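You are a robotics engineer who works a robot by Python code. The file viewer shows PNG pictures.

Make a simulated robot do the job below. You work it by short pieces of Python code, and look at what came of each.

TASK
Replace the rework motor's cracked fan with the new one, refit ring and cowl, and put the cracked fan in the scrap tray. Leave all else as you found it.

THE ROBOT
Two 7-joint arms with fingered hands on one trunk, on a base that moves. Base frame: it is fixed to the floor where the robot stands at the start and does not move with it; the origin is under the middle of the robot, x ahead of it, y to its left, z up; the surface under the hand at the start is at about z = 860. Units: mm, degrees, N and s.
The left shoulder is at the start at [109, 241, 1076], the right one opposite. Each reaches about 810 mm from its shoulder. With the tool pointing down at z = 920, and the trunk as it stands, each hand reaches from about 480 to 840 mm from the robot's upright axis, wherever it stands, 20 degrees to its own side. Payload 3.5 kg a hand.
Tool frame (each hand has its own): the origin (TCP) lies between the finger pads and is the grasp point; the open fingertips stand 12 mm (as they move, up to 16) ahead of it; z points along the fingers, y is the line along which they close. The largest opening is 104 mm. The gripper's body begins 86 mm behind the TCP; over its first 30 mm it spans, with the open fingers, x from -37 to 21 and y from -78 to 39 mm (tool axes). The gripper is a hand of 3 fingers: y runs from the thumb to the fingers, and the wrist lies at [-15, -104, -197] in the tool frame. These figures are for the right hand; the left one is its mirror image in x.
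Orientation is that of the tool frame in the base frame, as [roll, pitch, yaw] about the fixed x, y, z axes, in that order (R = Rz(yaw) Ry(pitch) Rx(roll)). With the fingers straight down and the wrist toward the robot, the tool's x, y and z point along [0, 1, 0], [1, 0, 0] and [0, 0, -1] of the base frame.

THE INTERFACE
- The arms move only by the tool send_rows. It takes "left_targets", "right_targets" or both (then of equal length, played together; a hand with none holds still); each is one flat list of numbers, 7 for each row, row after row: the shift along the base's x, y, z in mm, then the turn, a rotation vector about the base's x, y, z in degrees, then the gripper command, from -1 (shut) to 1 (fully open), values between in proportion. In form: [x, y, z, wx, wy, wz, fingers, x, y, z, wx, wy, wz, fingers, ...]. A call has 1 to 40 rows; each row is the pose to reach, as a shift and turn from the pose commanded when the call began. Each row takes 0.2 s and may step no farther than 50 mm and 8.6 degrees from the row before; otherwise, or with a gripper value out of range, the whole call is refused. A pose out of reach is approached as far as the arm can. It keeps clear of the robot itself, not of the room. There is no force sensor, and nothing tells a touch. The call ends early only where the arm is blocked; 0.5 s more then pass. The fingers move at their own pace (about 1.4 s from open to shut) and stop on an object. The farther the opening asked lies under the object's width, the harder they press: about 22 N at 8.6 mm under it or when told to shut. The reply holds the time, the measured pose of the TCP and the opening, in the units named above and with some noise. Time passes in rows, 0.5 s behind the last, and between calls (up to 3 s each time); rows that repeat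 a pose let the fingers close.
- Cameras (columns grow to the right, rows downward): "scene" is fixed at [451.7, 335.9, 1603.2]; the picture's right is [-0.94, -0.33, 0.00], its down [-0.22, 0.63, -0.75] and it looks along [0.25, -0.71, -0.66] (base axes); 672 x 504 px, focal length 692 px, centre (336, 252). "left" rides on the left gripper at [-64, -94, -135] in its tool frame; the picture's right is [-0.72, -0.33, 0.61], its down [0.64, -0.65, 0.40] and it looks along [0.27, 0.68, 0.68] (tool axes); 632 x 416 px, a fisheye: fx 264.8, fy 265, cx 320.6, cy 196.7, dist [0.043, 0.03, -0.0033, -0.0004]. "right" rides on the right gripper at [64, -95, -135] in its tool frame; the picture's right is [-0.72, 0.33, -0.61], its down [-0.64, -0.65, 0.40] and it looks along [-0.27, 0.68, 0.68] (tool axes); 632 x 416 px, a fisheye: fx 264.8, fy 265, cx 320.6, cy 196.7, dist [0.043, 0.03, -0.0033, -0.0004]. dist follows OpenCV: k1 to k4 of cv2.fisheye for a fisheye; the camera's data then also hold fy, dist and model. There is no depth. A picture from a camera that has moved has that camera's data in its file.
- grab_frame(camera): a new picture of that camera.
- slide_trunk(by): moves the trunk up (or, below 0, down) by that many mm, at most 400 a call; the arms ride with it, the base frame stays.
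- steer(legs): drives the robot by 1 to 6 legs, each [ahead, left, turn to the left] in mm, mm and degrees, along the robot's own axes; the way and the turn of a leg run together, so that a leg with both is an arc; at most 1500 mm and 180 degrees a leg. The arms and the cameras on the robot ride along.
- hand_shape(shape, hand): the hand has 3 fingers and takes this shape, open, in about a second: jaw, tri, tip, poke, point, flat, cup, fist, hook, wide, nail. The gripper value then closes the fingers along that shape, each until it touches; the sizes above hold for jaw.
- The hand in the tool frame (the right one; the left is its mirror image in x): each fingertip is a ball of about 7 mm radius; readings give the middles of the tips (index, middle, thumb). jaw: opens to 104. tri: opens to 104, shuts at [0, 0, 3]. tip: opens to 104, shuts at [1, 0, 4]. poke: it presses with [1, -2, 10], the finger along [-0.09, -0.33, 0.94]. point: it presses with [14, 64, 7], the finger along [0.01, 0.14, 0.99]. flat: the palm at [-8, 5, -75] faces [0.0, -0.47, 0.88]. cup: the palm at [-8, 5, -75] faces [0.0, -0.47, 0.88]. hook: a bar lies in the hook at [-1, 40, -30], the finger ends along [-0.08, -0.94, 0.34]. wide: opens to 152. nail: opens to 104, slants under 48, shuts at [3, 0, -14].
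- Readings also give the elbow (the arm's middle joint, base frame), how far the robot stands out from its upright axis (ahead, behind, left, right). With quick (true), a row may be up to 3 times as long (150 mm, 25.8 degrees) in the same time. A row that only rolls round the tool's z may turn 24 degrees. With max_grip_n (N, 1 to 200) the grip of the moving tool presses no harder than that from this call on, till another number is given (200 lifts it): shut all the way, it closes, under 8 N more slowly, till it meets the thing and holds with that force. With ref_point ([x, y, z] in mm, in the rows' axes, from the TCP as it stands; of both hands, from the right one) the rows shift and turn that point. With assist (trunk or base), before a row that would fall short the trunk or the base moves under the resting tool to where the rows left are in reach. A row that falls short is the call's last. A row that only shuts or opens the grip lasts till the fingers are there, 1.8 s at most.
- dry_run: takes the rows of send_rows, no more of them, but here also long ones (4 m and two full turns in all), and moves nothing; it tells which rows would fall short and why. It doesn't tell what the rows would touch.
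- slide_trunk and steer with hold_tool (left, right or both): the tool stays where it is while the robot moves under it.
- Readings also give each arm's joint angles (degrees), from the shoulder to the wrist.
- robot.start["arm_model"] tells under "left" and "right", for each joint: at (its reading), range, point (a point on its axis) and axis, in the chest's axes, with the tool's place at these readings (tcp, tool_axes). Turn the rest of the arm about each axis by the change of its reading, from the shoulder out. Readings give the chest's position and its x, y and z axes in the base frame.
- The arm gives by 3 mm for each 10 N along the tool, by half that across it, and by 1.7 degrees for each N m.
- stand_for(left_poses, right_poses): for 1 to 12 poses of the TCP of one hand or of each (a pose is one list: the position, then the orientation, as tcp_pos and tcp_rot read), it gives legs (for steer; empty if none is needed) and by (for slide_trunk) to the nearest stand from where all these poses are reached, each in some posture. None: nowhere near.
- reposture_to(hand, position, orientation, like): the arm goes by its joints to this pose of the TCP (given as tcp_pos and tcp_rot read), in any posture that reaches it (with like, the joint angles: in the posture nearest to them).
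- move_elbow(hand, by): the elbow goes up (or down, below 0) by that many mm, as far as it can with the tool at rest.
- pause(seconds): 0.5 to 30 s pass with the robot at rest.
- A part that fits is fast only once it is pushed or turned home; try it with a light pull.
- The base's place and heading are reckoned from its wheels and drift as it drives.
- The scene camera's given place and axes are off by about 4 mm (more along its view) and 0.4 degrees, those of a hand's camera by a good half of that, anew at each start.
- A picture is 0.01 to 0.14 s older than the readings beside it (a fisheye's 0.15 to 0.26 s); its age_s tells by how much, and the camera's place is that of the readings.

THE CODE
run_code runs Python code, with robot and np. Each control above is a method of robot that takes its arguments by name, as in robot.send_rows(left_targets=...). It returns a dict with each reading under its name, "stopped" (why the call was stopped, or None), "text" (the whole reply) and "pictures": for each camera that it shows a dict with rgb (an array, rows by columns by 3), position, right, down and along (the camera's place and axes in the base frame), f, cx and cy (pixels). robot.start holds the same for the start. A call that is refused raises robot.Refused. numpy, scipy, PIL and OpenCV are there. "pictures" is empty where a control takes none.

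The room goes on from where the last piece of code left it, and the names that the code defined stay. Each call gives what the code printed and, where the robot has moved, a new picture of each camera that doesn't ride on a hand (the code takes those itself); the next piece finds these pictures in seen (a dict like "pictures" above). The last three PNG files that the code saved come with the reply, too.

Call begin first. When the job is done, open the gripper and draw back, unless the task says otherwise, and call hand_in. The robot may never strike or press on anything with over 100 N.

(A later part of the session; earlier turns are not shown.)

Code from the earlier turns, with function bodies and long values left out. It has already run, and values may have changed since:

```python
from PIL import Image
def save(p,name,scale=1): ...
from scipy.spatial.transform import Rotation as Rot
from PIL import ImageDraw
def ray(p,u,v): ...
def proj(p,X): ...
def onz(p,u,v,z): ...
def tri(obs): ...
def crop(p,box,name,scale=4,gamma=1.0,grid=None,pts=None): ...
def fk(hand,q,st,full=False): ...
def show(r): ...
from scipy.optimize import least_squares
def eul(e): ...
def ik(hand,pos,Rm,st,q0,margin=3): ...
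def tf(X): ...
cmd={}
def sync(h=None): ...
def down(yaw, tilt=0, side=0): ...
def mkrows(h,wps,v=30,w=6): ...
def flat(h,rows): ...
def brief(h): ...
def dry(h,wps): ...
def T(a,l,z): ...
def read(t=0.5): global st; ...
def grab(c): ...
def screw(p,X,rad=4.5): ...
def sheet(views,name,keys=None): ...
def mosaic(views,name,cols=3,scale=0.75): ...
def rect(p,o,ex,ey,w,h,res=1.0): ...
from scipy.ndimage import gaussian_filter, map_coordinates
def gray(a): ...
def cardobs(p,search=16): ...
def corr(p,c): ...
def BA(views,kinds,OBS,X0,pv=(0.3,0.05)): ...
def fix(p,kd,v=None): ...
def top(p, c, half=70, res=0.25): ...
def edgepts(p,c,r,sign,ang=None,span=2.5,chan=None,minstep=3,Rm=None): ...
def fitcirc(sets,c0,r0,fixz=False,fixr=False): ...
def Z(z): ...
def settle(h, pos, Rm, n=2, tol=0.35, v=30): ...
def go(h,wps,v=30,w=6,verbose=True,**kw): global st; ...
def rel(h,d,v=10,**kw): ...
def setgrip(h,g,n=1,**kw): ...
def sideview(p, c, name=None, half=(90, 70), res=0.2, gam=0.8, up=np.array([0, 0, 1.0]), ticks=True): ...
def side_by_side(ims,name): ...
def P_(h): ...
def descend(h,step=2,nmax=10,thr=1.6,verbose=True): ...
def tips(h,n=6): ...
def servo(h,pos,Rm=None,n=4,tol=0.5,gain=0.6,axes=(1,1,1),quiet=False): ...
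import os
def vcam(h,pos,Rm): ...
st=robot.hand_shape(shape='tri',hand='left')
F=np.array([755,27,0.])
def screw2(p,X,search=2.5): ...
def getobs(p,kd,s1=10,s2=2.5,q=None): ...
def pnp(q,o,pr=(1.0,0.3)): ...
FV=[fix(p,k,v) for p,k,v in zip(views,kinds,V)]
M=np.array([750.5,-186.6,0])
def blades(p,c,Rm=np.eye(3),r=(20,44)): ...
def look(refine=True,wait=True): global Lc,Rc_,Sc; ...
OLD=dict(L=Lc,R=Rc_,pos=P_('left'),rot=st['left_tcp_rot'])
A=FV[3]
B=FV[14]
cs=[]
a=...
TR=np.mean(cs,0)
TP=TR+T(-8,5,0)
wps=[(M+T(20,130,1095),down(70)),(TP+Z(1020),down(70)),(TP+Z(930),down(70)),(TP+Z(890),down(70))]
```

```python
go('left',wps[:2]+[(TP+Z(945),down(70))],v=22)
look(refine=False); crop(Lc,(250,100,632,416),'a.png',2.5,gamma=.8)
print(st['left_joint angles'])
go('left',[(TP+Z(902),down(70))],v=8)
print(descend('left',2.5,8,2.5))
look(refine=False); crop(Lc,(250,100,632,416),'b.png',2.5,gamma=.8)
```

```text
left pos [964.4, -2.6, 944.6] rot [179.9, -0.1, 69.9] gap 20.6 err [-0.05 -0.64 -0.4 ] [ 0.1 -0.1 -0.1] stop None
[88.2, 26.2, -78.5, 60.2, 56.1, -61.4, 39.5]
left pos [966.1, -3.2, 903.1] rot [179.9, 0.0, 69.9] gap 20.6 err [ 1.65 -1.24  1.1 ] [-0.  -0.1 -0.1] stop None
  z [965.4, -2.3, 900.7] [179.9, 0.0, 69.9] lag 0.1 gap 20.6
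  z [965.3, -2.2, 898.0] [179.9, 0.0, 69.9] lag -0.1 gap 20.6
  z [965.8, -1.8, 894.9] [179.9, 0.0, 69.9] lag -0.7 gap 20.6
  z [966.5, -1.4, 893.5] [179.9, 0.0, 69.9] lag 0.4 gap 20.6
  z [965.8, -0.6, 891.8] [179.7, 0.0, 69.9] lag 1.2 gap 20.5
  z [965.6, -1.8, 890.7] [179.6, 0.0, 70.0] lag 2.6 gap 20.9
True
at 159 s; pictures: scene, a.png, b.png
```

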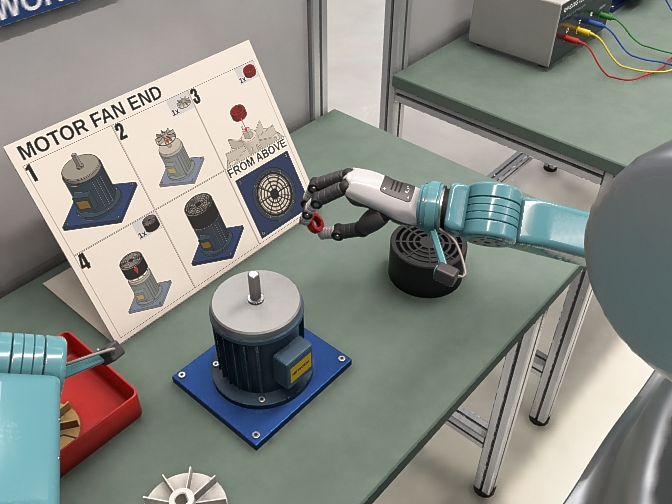

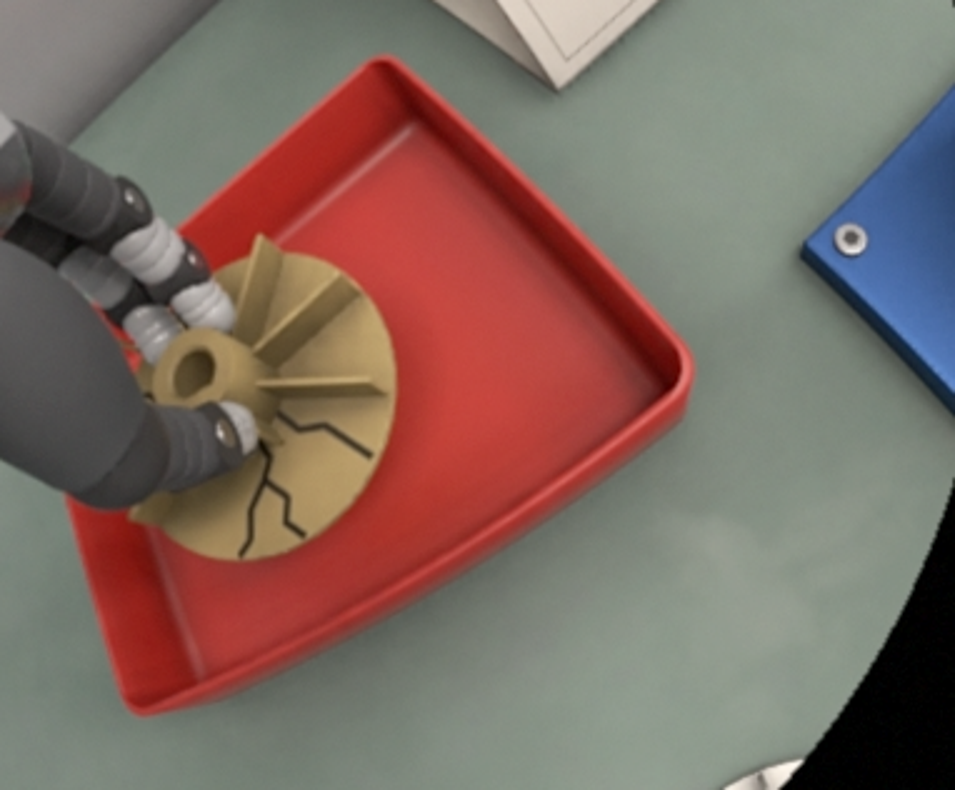

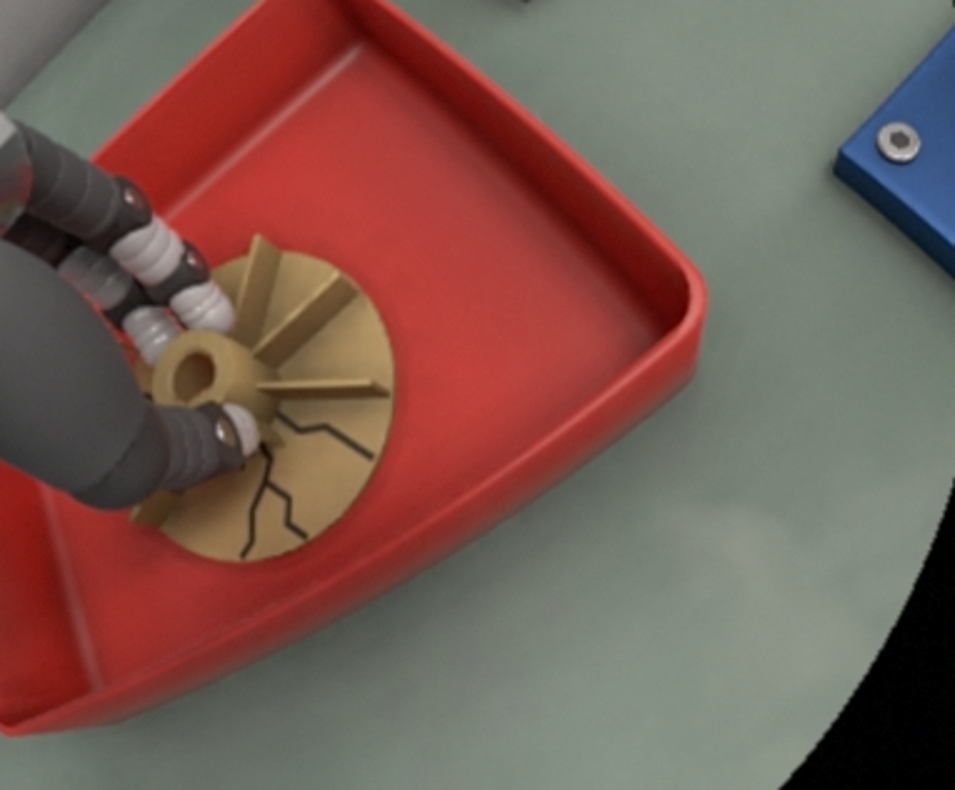

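```python
rel('left',[0,0,2.5])
setgrip('left',-0.2)
rel('left',[0,0,70],v=12)
NV=[]
for pos,Rm in [(F+T(85,55,950),down(70)),(F+T(25,55,935),down(100)),(F+T(20,25,940),down(55,10))]:
    if not go('left',[(pos,Rm)],v=20): break
    look(); NV.append(Lc); print(Lc['nobs'])
x=np.r_[F[:2],888.5,14.]
side_by_side([Image.fromarray(top(p,x[:3],20,0.1)) for p in NV],'a.png')
side_by_side([Image.fromarray(top(p,F+Z(877),55,0.2)) for p in NV],'b.png')
crop(NV[0],(0,0,632,416),'c.png',1.5)
```

```text
left pos [965.7, -1.8, 890.8] rot [179.7, 0.0, 70.1] gap 20.0 err [1.25 0.16 1.3 ] [-0.1 -0.3  0.1] stop None
left pos [965.6, -1.8, 889.2] rot [179.8, 0.1, 70.0] gap 42.9 err [ 1.15  0.16 -0.3 ] [-0.2 -0.2  0. ] stop None
left pos [965.1, -2.5, 961.0] rot [179.8, 0.1, 70.0] gap 42.8 err [ 0.65 -0.54  1.5 ] [-0.2 -0.2  0. ] stop None
left pos [856.8, 46.2, 950.2] rot [179.7, 0.0, 69.9] gap 42.8 err [2.39 0.05 0.2 ] [-0.1 -0.3 -0.1] stop None
(3, None)
left pos [800.1, 69.9, 934.4] rot [179.7, 0.1, 100.1] gap 42.8 err [ 1.32  1.27 -0.6 ] [-0.  -0.3  0.1] stop None
(2, None)
left pos [783.3, 43.8, 939.0] rot [170.0, -0.2, 54.9] gap 42.8 err [ 0.39  1.11 -1.  ] [ 0.2 -0.1 -0.1] stop None
(12, np.float64(0.05))
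at 169 s; pictures: scene, a.png, b.png, c.png
```

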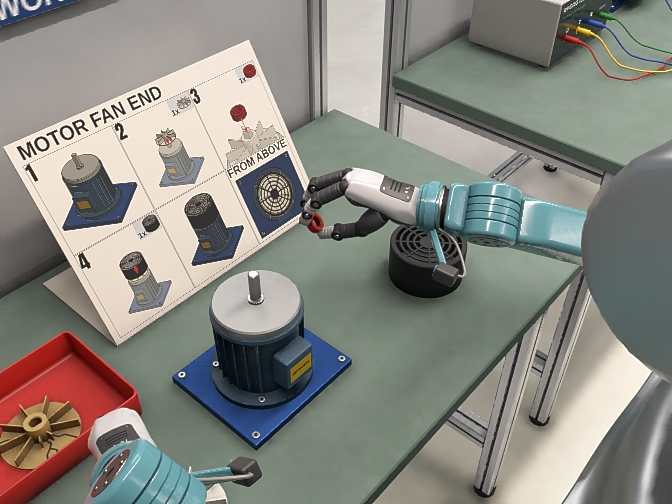

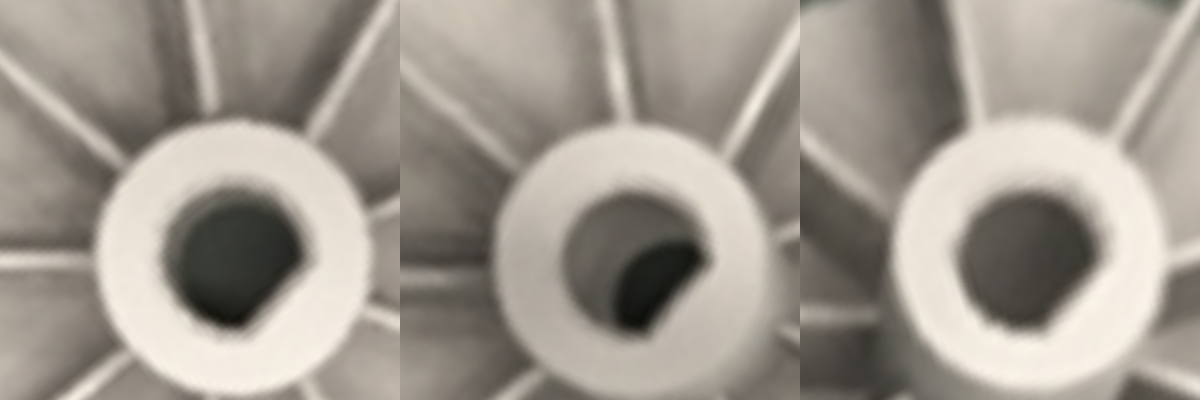

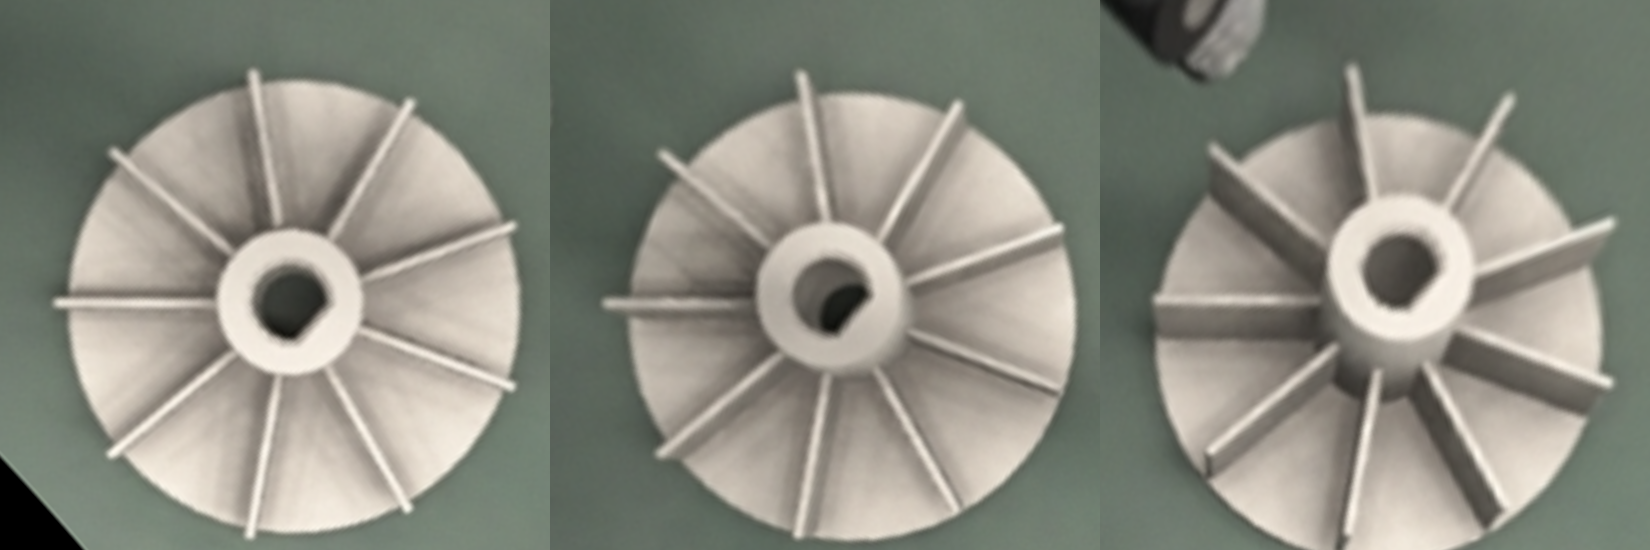

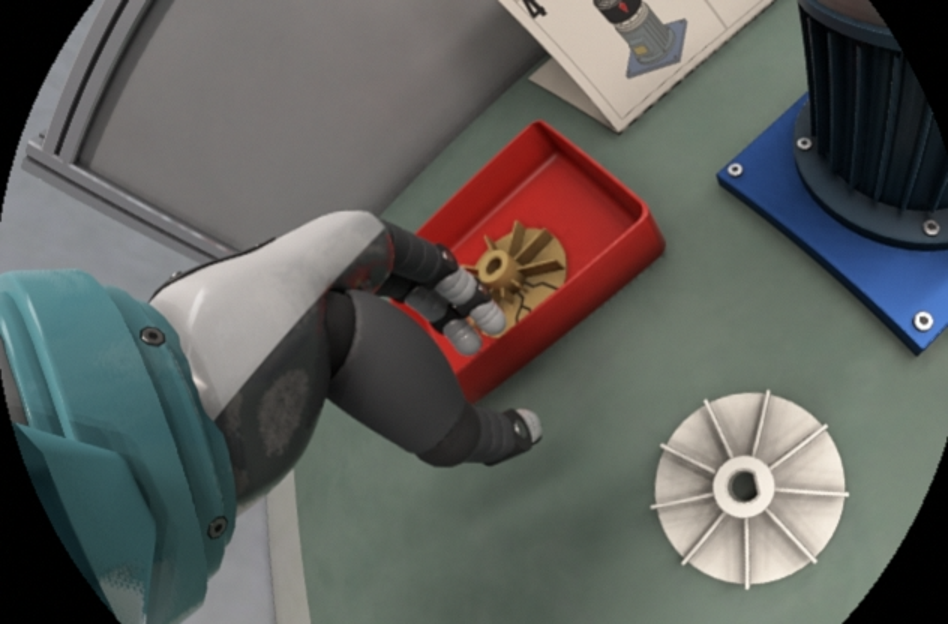

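```python
x=np.r_[749.2,23.7,888.5,14.]
NVall=NV+[FV[3],FV[14],FV[8]]
for it in range(3):
    sets=[]
    for i,p in enumerate(NVall):
        az=np.degrees(np.arctan2(*(x[:3]-p['position'])[1::-1]))
        sets.append((p,edgepts(p,x[:3],x[3],-1,ang=np.arange(0,360,6) if i==0 else az+np.arange(-80,81,6),span=1.5)))
    x,e,n=fitcirc(sets,x[:3],x[3]); print(x,e,n)
F=np.r_[x[:2],0]; HUBZ=x[2]
for p in NVall: print(blades(p,F+Z(HUBZ-11.4)))
RG=down(99.7); tgt=F-0.95*RG[:,1]
go('left',[(tgt+Z(920),RG)],v=12); servo('left',tgt+Z(912),RG,n=2)
rel('left',[0,0,-17],v=4); servo('left',tgt+Z(HUBZ+2),RG,n=3,tol=0.8)
look()
side_by_side([sideview(Lc,F+Z(885),None,(60,55),0.15)],'a.png')
```

```text
[749.31  23.84 888.93  13.69] 0.15460866137780727 195
[749.31  23.84 888.94  13.69] 0.19469701546694118 195
[749.3   23.84 888.95  13.69] 0.19473748239805566 195
(9.5, [(9.2, 39), (9.8, 50), (9.8, 60), (10.2, 61), (10.0, 61), (9.8, 62), (9.5, 53), (9.0, 54), (9.2, 48)])
(9.5, [(9.8, 56), (10.2, 28), (10.2, 55), (10.0, 66), (9.8, 76), (8.8, 69), (9.0, 46), (9.2, 52), (9.2, 67)])
(9.5, [(9.0, 40), (8.8, 38), (9.0, 53), (9.0, 73), (9.5, 72), (9.5, 52), (10.0, 42), (10.2, 46), (10.2, 49)])
(9.75, [(10.2, 20), (9.0, 22), (7.8, 25), (8.2, 28), (8.2, 28), (9.5, 36), (10.8, 27), (11.2, 33), (10.8, 18)])
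(9.5, [(8.8, 37), (8.8, 29), (8.8, 52), (9.2, 54), (9.5, 50), (10.5, 37), (10.2, 25), (10.0, 31), (9.0, 33)])
(9.5, [(10.0, 43), (9.5, 33), (9.2, 44), (9.0, 40), (9.0, 57), (9.0, 50), (9.5, 35), (10.0, 33), (10.0, 36)])
left pos [748.8, 24.4, 920.0] rot [179.9, -0.2, 99.5] gap 42.8 err [0.43 0.72 0.  ] [ 0.2 -0.1 -0.2] stop None
left at [750.7, 23.9, 912.9] [179.9, 0.2, 99.8] off [2.33 0.22 0.9 ] gap 42.8 tries 2
left pos [748.8, 23.8, 895.9] rot [179.9, 0.2, 99.8] gap 42.8 err [ 1.61 -0.39 -0.62] [ 0.1 -0.2 -0.1] stop None
left at [749.2, 23.4, 892.5] [-179.8, -0.4, 99.9] off [ 0.83 -0.28  1.55] gap 42.8 tries 3
at 176 s; pictures: scene, a.png
```

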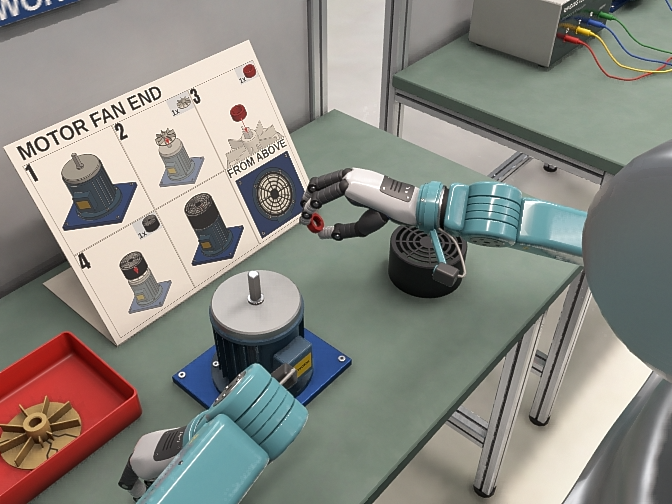

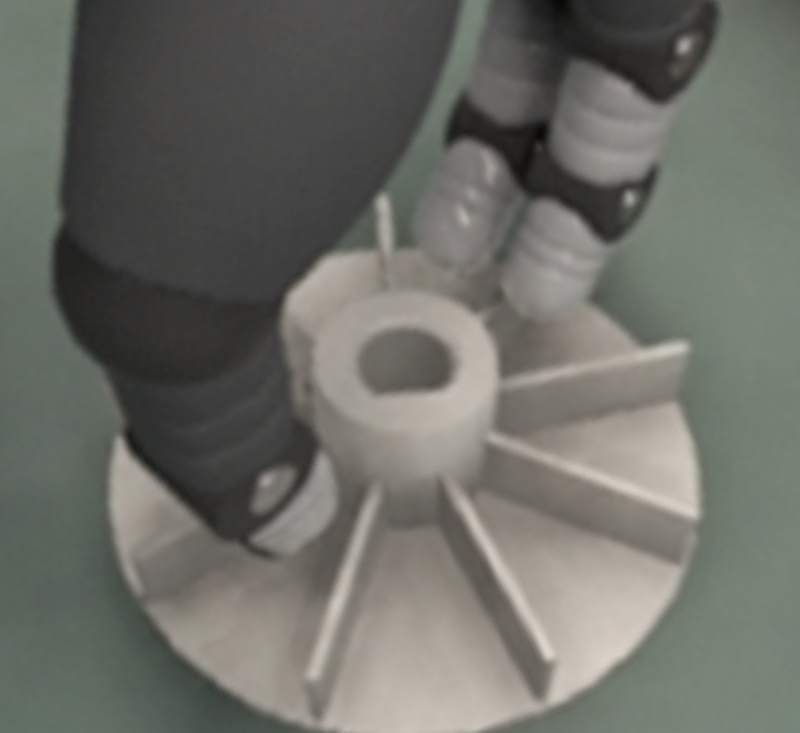

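```python
for i in range(5):
    dz=888.3-P_('left')[2]
    if dz>-0.6: break
    rel('left',[0,0,max(dz*0.7,-2.5)],v=3)
setgrip('left',-1,n=2); look(); brief('left'); print(st['left_fingertips'])
NEW=dict(L=Lc,pos=P_('left'),rot=st['left_tcp_rot'])
a=sideview(Lc,F+Z(885),None,(60,55),0.15)
rel('left',[0,0,10],v=3); rel('left',[0,0,20],v=6)
look(); print(st['left_fingertips'])
side_by_side([a,sideview(Lc,F+Z(915),None,(60,55),0.15)],'a.png')
```

```text
left pos [749.3, 23.2, 889.0] rot [-179.8, -0.4, 99.9] gap 42.8 err [1.51 0.31 0.34] [ 0.3 -0.1  0.1] stop None
left pos [751.4, 24.3, 888.5] rot [-179.8, -0.4, 99.9] gap 42.8 err [3.61 1.41 0.33] [ 0.3 -0.1  0.1] stop None
left pos [751.2, 23.8, 888.7] rot [-179.9, -0.4, 99.9] gap 22.7 err [3.41 0.91 0.53] [ 0.3 -0.1  0.1] stop None
left pos [751.1, 24.0, 888.3] rot [-180.0, -0.4, 99.8] gap 21.0 err [3.31 1.11 0.13] [ 0.3 -0.2  0. ] stop None
[[-7.9, 16.9, 4.2], [7.5, 17.2, 4.0], [-0.4, -19.2, 3.3]]
left pos [748.5, 24.3, 898.1] rot [-179.9, -0.4, 99.9] gap 20.3 err [ 0.71  1.41 -0.07] [ 0.3 -0.1  0.1] stop None
left pos [749.6, 24.6, 919.9] rot [-179.9, -0.4, 99.9] gap 19.5 err [1.81 1.71 1.73] [ 0.3 -0.1  0.1] stop None
[[-9.5, 17.3, 4.1], [7.5, 17.2, 4.0], [-1.0, -17.7, 3.5]]
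at 183 s; pictures: scene, a.png
```

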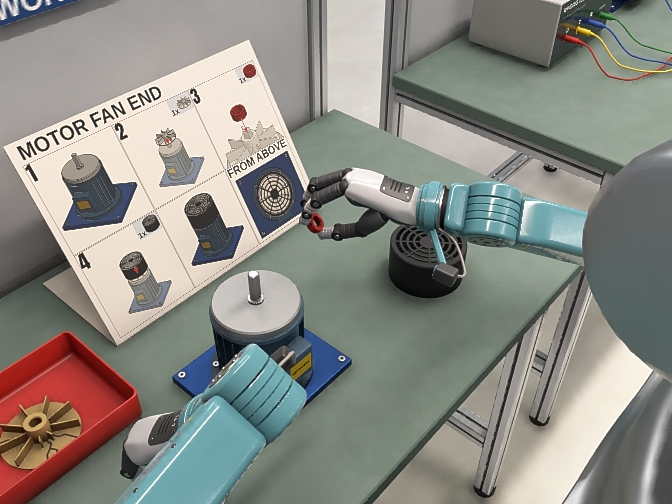

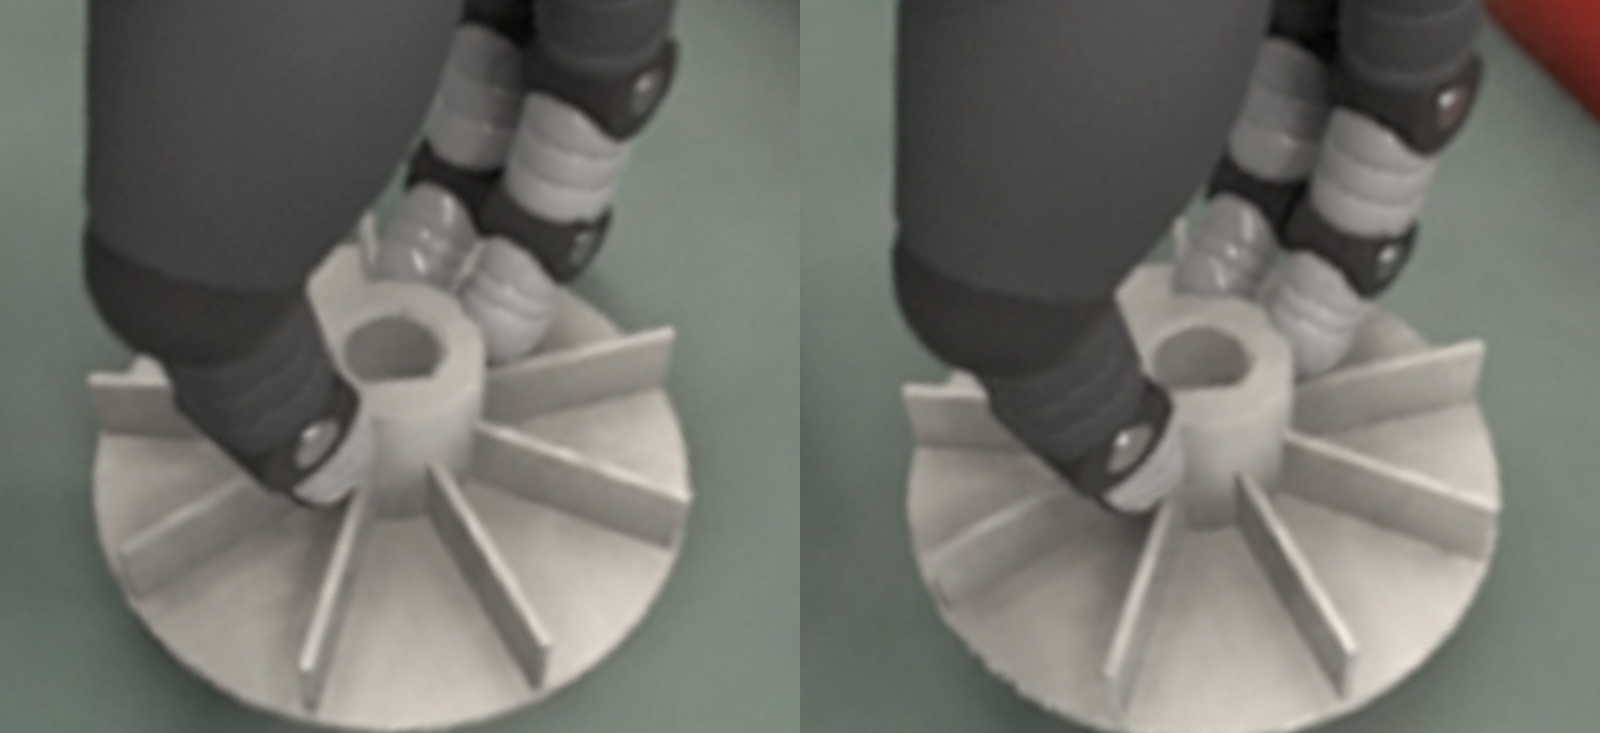

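```python
RG=down(29.4); tgt=M-0.95*RG[:,1]
wps=[(F+Z(1095),down(80)),((F+M)/2+Z(1098),down(50)),(tgt+Z(1095),RG),(tgt+Z(1086),RG)]
dry('left',wps)
go('left',wps,v=18,w=5); print(st['left_joint angles'])
look(); print(Lc['nobs'],Rc_['nobs'])
sideview(Rc_,M+Z(1055),'a.png',(65,50),0.12); sideview(Lc,M+Z(1065),'b.png',(75,70),0.15)
```

```text
every row is in reach
left fingertips at the last pose, as now bent (base frame): [[752.0, -204.0, 1082.0], [767.0, -196.0, 1082.0], [742.0, -170.0, 1083.0]]
left pos [751.3, -186.3, 1088.9] rot [179.9, 0.0, 29.6] gap 19.8 err [ 1.27 -0.53  2.9 ] [-0.1 -0.   0.2] stop None
[99.7, 11.2, -72.4, 79.0, 70.7, -74.8, 27.9]
(13, np.float64(0.06)) (14, np.float64(0.04))
at 188 s; pictures: scene, a.png, b.png
```

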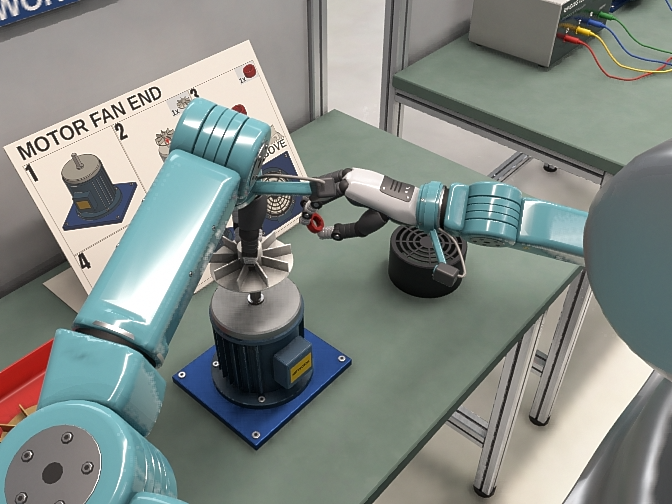

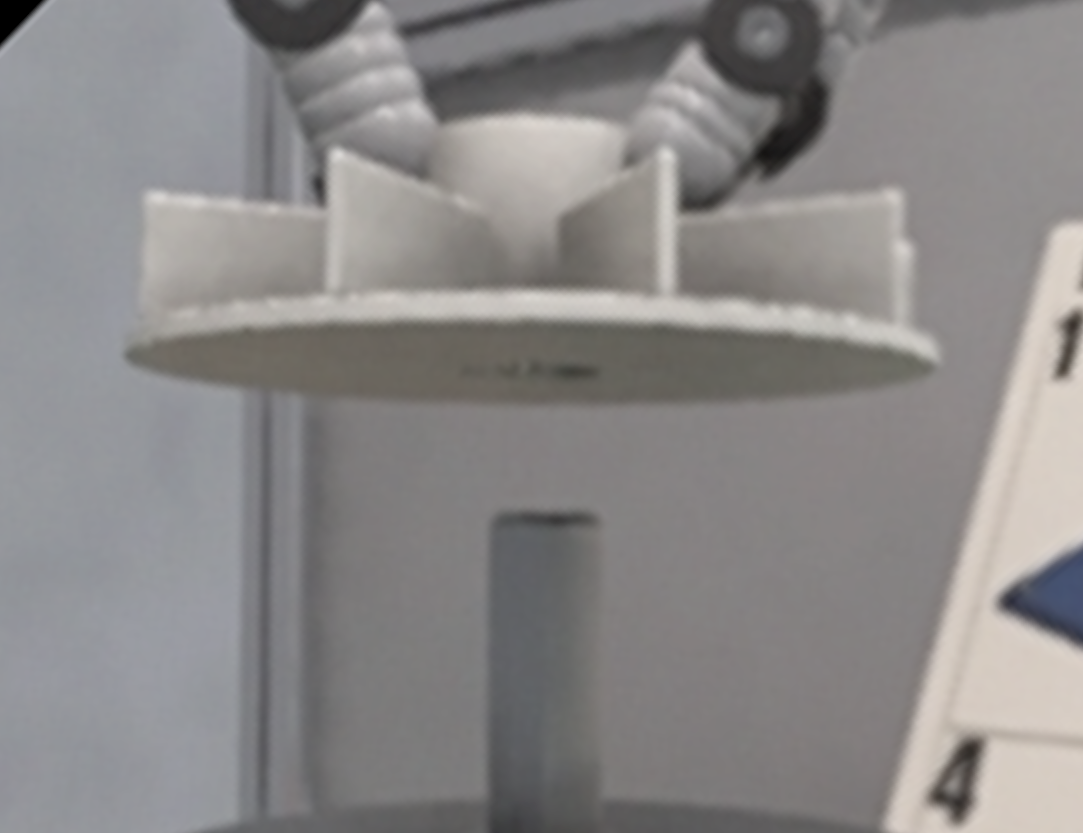

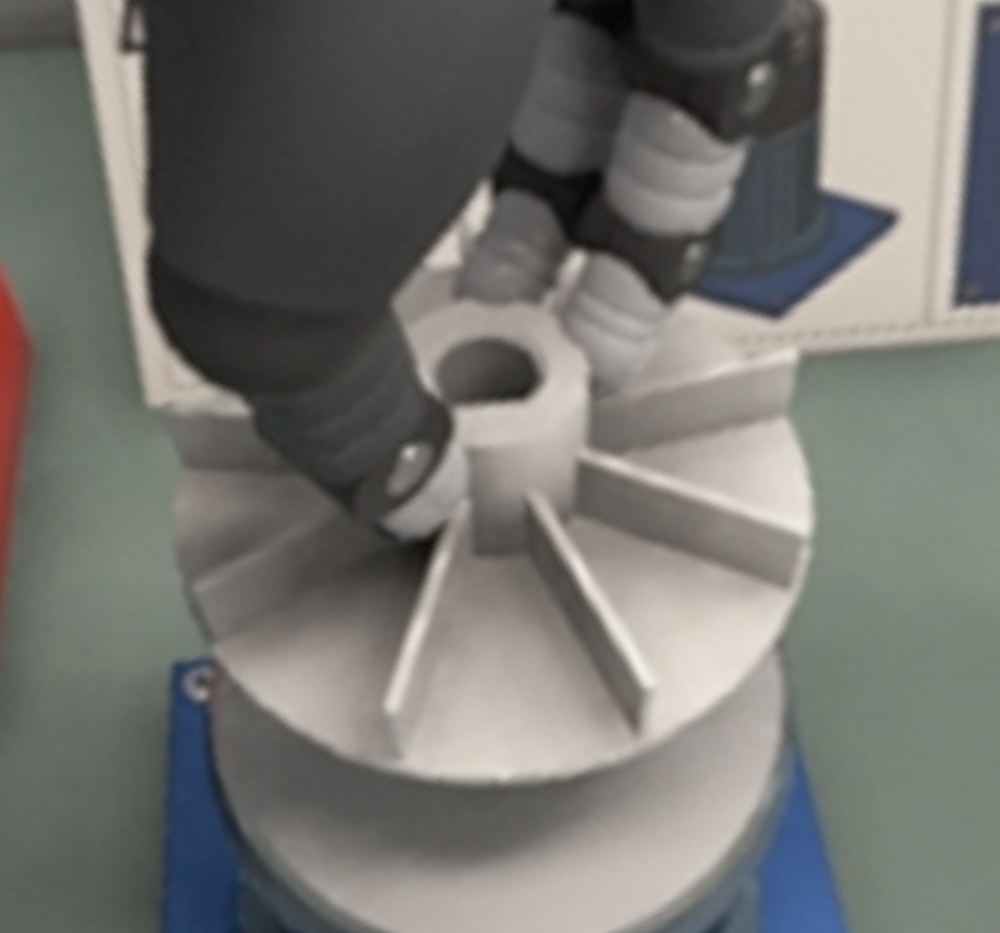

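```python
def circ(r,z,ang):
    a=np.radians(np.asarray(ang,float)); n=np.c_[np.cos(a),np.sin(a),0*a]; t=np.c_[-np.sin(a),np.cos(a),0*a]
    return n*r+Z(z),t,n
def measure(p,Xw,Tw,Nw,pol,chan,span,ridge=False,minv=4):
    g=np.asarray(p['rgb']).astype(float)@np.array(chan,float)
    uv=proj(p,Xw); t=proj(p,Xw+0.3*Tw)-uv; t/=np.linalg.norm(t,axis=1)[:,None]; n=np.c_[-t[:,1],t[:,0]]
    s=np.sign(((proj(p,Xw+0.3*Nw)-uv)*n).sum(1)); n*=s[:,None]
    ss=np.arange(-span,span+.01,.1); prof=0
    for k in(-1,0,1):
        q=uv[:,None]+ss[None,:,None]*n[:,None]+k*0.8*t[:,None]
        prof=prof+map_coordinates(g,[q[...,1],q[...,0]],order=3,mode='nearest')/3
    gr=np.gradient(prof,axis=1)*10
    if ridge: gr=-gaussian_filter(np.gradient(gr,axis=1),(0,4))*10
    else: gr=gr*pol if pol else np.abs(gr)
    i=gr.argmax(1); ok=(i>1)&(i<len(ss)-2)&(gr.max(1)>minv)
    return ok,uv+ss[i][:,None]*n,n
def fitpose(feats,c,Rm,iters=4,span=(4,3,2,2),prior=None,show=None):
    # feats: list of (view, Xmodel, Tmodel, Nmodel, pol, chan, ridge)
    for it in range(iters):
        ms=[]
        for p,X,Tt,N,pol,ch,rd in feats:
            ok,uv,n=measure(p,X@Rm.T+c,Tt@Rm.T,N@Rm.T,pol,ch,span[min(it,len(span)-1)],rd); ms.append((p,X[ok],uv[ok],n[ok]))
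        def f(x):
            R2_=Rot.from_rotvec(np.radians(x[3:])).as_matrix()@Rm
            return np.concatenate([((proj(p,X@R2_.T+c+x[:3])-uv)*n).sum(1) for p,X,uv,n in ms if len(X)]+[x*(0.02 if prior is None else prior)])
        s=least_squares(f,np.zeros(6),loss='cauchy',f_scale=0.3)
        c=c+s.x[:3]; Rm=Rot.from_rotvec(np.radians(s.x[3:])).as_matrix()@Rm
    info=[]
    for p,X,uv,n in ms:
        r=((proj(p,X@Rm.T+c)-uv)*n).sum(1) if len(X) else np.zeros(1); info.append((len(X),round(float(np.median(r)),2),round(float(np.median(np.abs(r))),2)))
    return c,Rm,info
def overlay(p,c,pts,half,res,col=(255,0,0)):
    im=sideview(p,c,None,half,res); d=ImageDraw.Draw(im)
    for x,y in im.to(pts): d.ellipse([x-1.5,y-1.5,x+1.5,y+1.5],fill=col)
    return im
FR,FT,BH,BR,HH=48.0,2.6,17.2,47.0,28.6
G3=[1/3]*3
def azof(p,c,Rm):
    d=Rm.T@(p['position']-c); return np.degrees(np.arctan2(d[1],d[0]))
def bladeline(a,rs,z):
    d=np.array([np.cos(np.radians(a)),np.sin(np.radians(a)),0]); n=np.array([-d[1],d[0],0])
    return rs[:,None]*d+Z(z),np.tile(d,(len(rs),1)),np.tile(n,(len(rs),1))
def fanfeats(L,R,c,Rm,S=None):
    # model x axis = flat normal; blades at 20+40k
    fs=[]
    az=azof(L,c,Rm)
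    fs.append((L,*circ(FR,0,az+np.arange(-50,66,3)),-1,G3,False))
    for a in(-20,20,60,100): fs.append((L,*bladeline(a,np.arange(19,45,1.5),BH),1,G3,True))
    fs.append((L,*circ(7.1,HH,np.arange(60,301,12)),1,G3,False))
    az=azof(R,c,Rm); el=R['position'][2]-c[2]
    if el<-4:
        fs.append((R,*circ(FR,0,az+np.arange(-70,71,3)),1,G3,False))
        fs.append((R,*circ(FR,0,az+180+np.arange(-100,101,4)),1,[0,-1,1.2],False))
    return fs
c=np.array([751.3,-186.3,1060.5]); Rm=Rot.from_euler('z',159.2,degrees=True).as_matrix()
fs=fanfeats(Lc,Rc_,c,Rm)
c,Rm,info=fitpose(fs,c,Rm); print(c,c-M,Rot.from_matrix(Rm).as_euler('xyz',degrees=True),Rm[:,2]*57.3,info)
def fanpts(c,Rm):
    X=[circ(FR,0,np.arange(0,360,4))[0],circ(13.7,HH,np.arange(0,360,10))[0],circ(7,HH,np.arange(0,360,15))[0],circ(8,0,np.arange(0,360,30))[0]]+[bladeline(a,np.linspace(15,BR,9),BH)[0] for a in range(20,380,40)]
    return np.concatenate(X)@Rm.T+c
shaftpts=np.concatenate([circ(6.9,z,np.arange(0,360,20))[0] for z in (1042,1020)])+M
overlay(Rc_,M+Z(1055),np.r_[fanpts(c,Rm),shaftpts],(65,50),0.12).save('a.png'); overlay(Lc,M+Z(1065),fanpts(c,Rm),(70,65),0.15).save('b.png'); overlay(Sc,M+Z(1055),np.r_[fanpts(c,Rm),shaftpts],(70,65),0.2).save('c.png')
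```

```text
[ 750.28 -185.21 1060.55] [  -0.22    1.39 1060.55] [  0.74  -1.78 156.93] [ 1.93 -0.02 57.27] [(39, 0.22, 0.31), (18, -1.21, 1.21), (18, 0.02, 0.1), (18, 0.31, 0.31), (18, 0.44, 0.49), (10, 0.13, 1.4), (47, -0.0, 0.1), (51, 0.1, 0.2)]
at 188 s; pictures: a.png, b.png, c.png
```

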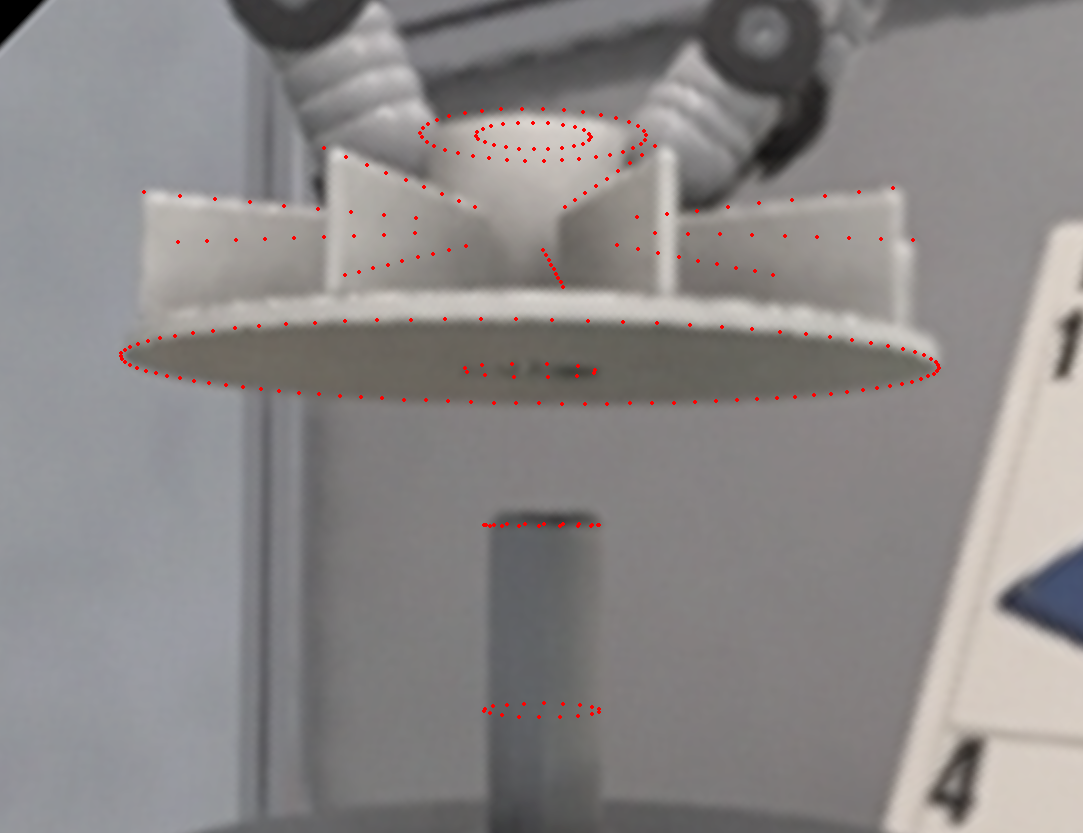

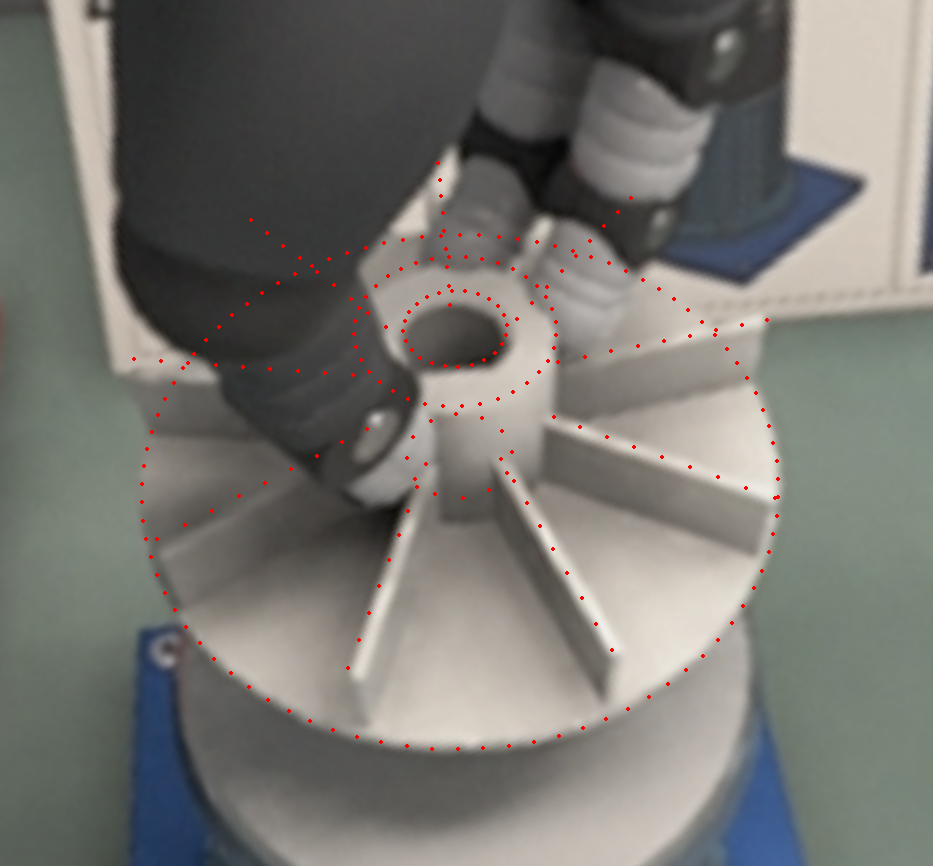

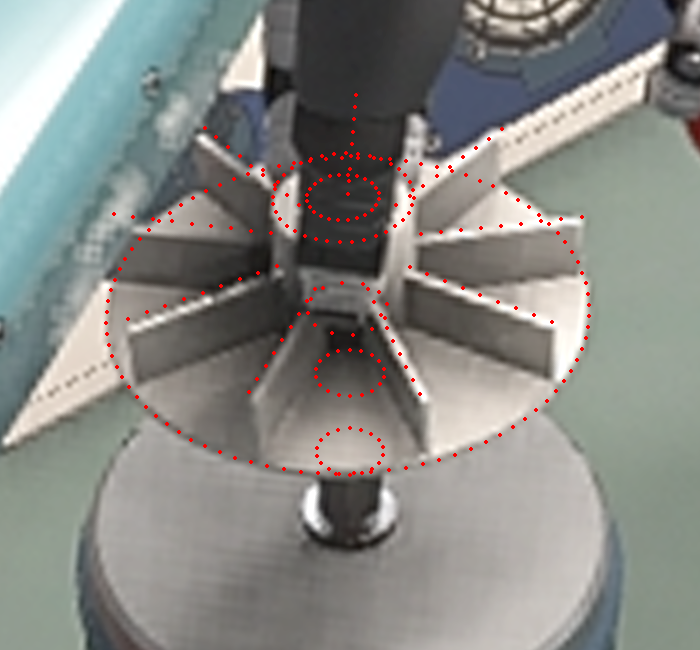

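```python
vr=sideview(Rc_,M+Z(1055),None,(65,50),0.12); vl=sideview(Lc,M+Z(1065),None,(70,65),0.15); vs=sideview(Sc,M+Z(1055),None,(70,65),0.2)
picks=[(Rc_,vr,{-20:(146,191),20:(337,148),60:(666,146),100:(899,187)}),(Lc,vl,{-20:(356,679),20:(615,655),60:(779,502),100:(762,317),-60:(160,552)}),(Sc,vs,{-60:(255,401),-20:(428,400),20:(556,328),60:(581,218),100:(496,135),-100:(129,326),-180:(197,135)})]
for a in(-20,20,60,100):
    X,e=tri([(p,*v.back(*d[a])) for p,v,d in picks]); print(a,X-M,e,np.hypot(*(X-c)[:2]),np.degrees(np.arctan2(*(X-c)[1::-1]))%360-a)
ms=[]
for p,X,Tt,N,pol,ch,rd in [fs[0],fs[-2],fs[-1]]:
    ok,uv,n=measure(p,X@Rm.T+c,Tt@Rm.T,N@Rm.T,pol,ch,2,rd); ms.append((p,X[ok],uv[ok],n[ok]))
def f(x):
    R2_=Rot.from_rotvec(np.radians(x[3:6])).as_matrix()@Rm; r=[]
    for p,v,d in picks:
        for a,q in d.items():
            X=np.array([x[6]*np.cos(np.radians(a)),x[6]*np.sin(np.radians(a)),x[7]]); r.append(proj(p,R2_@X+c+x[:3])-v.back(*q))
    r+=[0.5*((proj(p,(X*x[8]/FR)@R2_.T+c+x[:3])-uv)*n).sum(1) for p,X,uv,n in ms]
    return np.concatenate(r)
s=least_squares(f,np.r_[np.zeros(6),47,17,48],loss='cauchy',f_scale=0.4); print(s.x,s.fun[:32])
c2=c+s.x[:3]; Rm2=Rot.from_rotvec(np.radians(s.x[3:6])).as_matrix()@Rm
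print(c2-M,Rot.from_matrix(Rm2).as_euler('xyz',degrees=True),Rm2[:,2]*57.3)
print(st['left_tcp_pos'],st['left_tcp_rot'])
```

```text
-20 [ -35.4    32.92 1078.31] [0.8, 0.2, 0.6] 47.25012651253031 158.12933938492225
20 [ -47.03    3.18 1078.55] [1.1, 0.4, 0.8] 46.84133510798826 157.80520317541976
60 [ -37.19  -27.51 1078.54] [0.6, 0.5, 0.4] 46.92924468735377 158.01351929684844
100 [  -9.25  -44.18 1077.65] [0.9, 0.1, 1.0] 46.45758484182337 158.787978559797
[-0.19  0.37  0.01 -0.05  0.09  1.63 47.25 16.41 47.56] [-1.38  0.02 -1.45 -0.08 -0.92  0.65 -1.19  0.77 -0.22 -0.14 -0.12 -1.05
 -1.08 -0.18  0.29 -0.12  0.06  0.29 -0.11 -0.26 -0.3  -0.42 -0.04 -0.84
  0.03 -0.2   0.22 -0.88  0.14  0.41  0.26 -0.16]
[  -0.41    1.75 1060.56] [  0.82  -1.85 158.56] [ 2.02  0.09 57.26]
[751.4, -186.1, 1088.7] [179.9, 0.1, 29.6]
at 188 s; pictures: none, as the robot has not moved
```

```python
BH,BR,FR=16.4,47.2,47.7; HH=28.0
Rt=eul(st['left_tcp_rot']); IN_p=Rt.T@(c2-P_('left')); IN_R=Rt.T@Rm2; print(IN_p)
Rgoal=Rot.from_euler('z',159.2,degrees=True).as_matrix()
MS=M+0.35*np.array([np.cos(np.radians(-67)),np.sin(np.radians(-67)),0])
def fan_now():
    Rt=eul(st['left_tcp_rot']); return P_('left')+Rt@IN_p,Rt@IN_R
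def tool_for(cf):
    Rt=Rgoal@IN_R.T; return cf-Rt@IN_p,Rt
pos,Rt=tool_for(MS+Z(1050)); print(pos,Rot.from_matrix(Rt).as_euler('xyz',degrees=True))
go('left',[(pos+(cmd['left'][0]-P_('left'))*0.5,Rt)],v=4)
pos,Rt=tool_for(MS+Z(1047.5)); servo('left',pos,Rt,n=4,tol=0.7,gain=0.5)
look(); cf,Rf=fan_now(); print(cf-MS,Rot.from_matrix(Rf).as_euler('xyz',degrees=True))
overlay(Rc_,M+Z(1045),np.r_[fanpts(cf,Rf),shaftpts],(65,45),0.12).save('a.png'); overlay(Lc,M+Z(1055),fanpts(cf,Rf),(70,65),0.15).save('b.png'); overlay(Sc,M+Z(1045),np.r_[fanpts(cf,Rf),shaftpts],(70,65),0.2).save('c.png')
```

```text
[-0.47 -1.79 28.13]
[ 750.96 -188.22 1078.16] [178.98  -1.7   30.24]
left pos [751.4, -187.9, 1076.7] rot [179.1, -1.5, 30.2] gap 19.8 err [ 1.12  0.15 -0.11] [ 0.   0.2 -0. ] stop None
left at [751.5, -187.8, 1075.1] [179.0, -1.5, 30.2] off [ 0.54  0.42 -0.56] gap 19.8 tries 4
[   0.15    0.28 1047.74] [  0.14  -0.15 159.16]
at 192 s; pictures: scene, a.png, b.png, c.png
```

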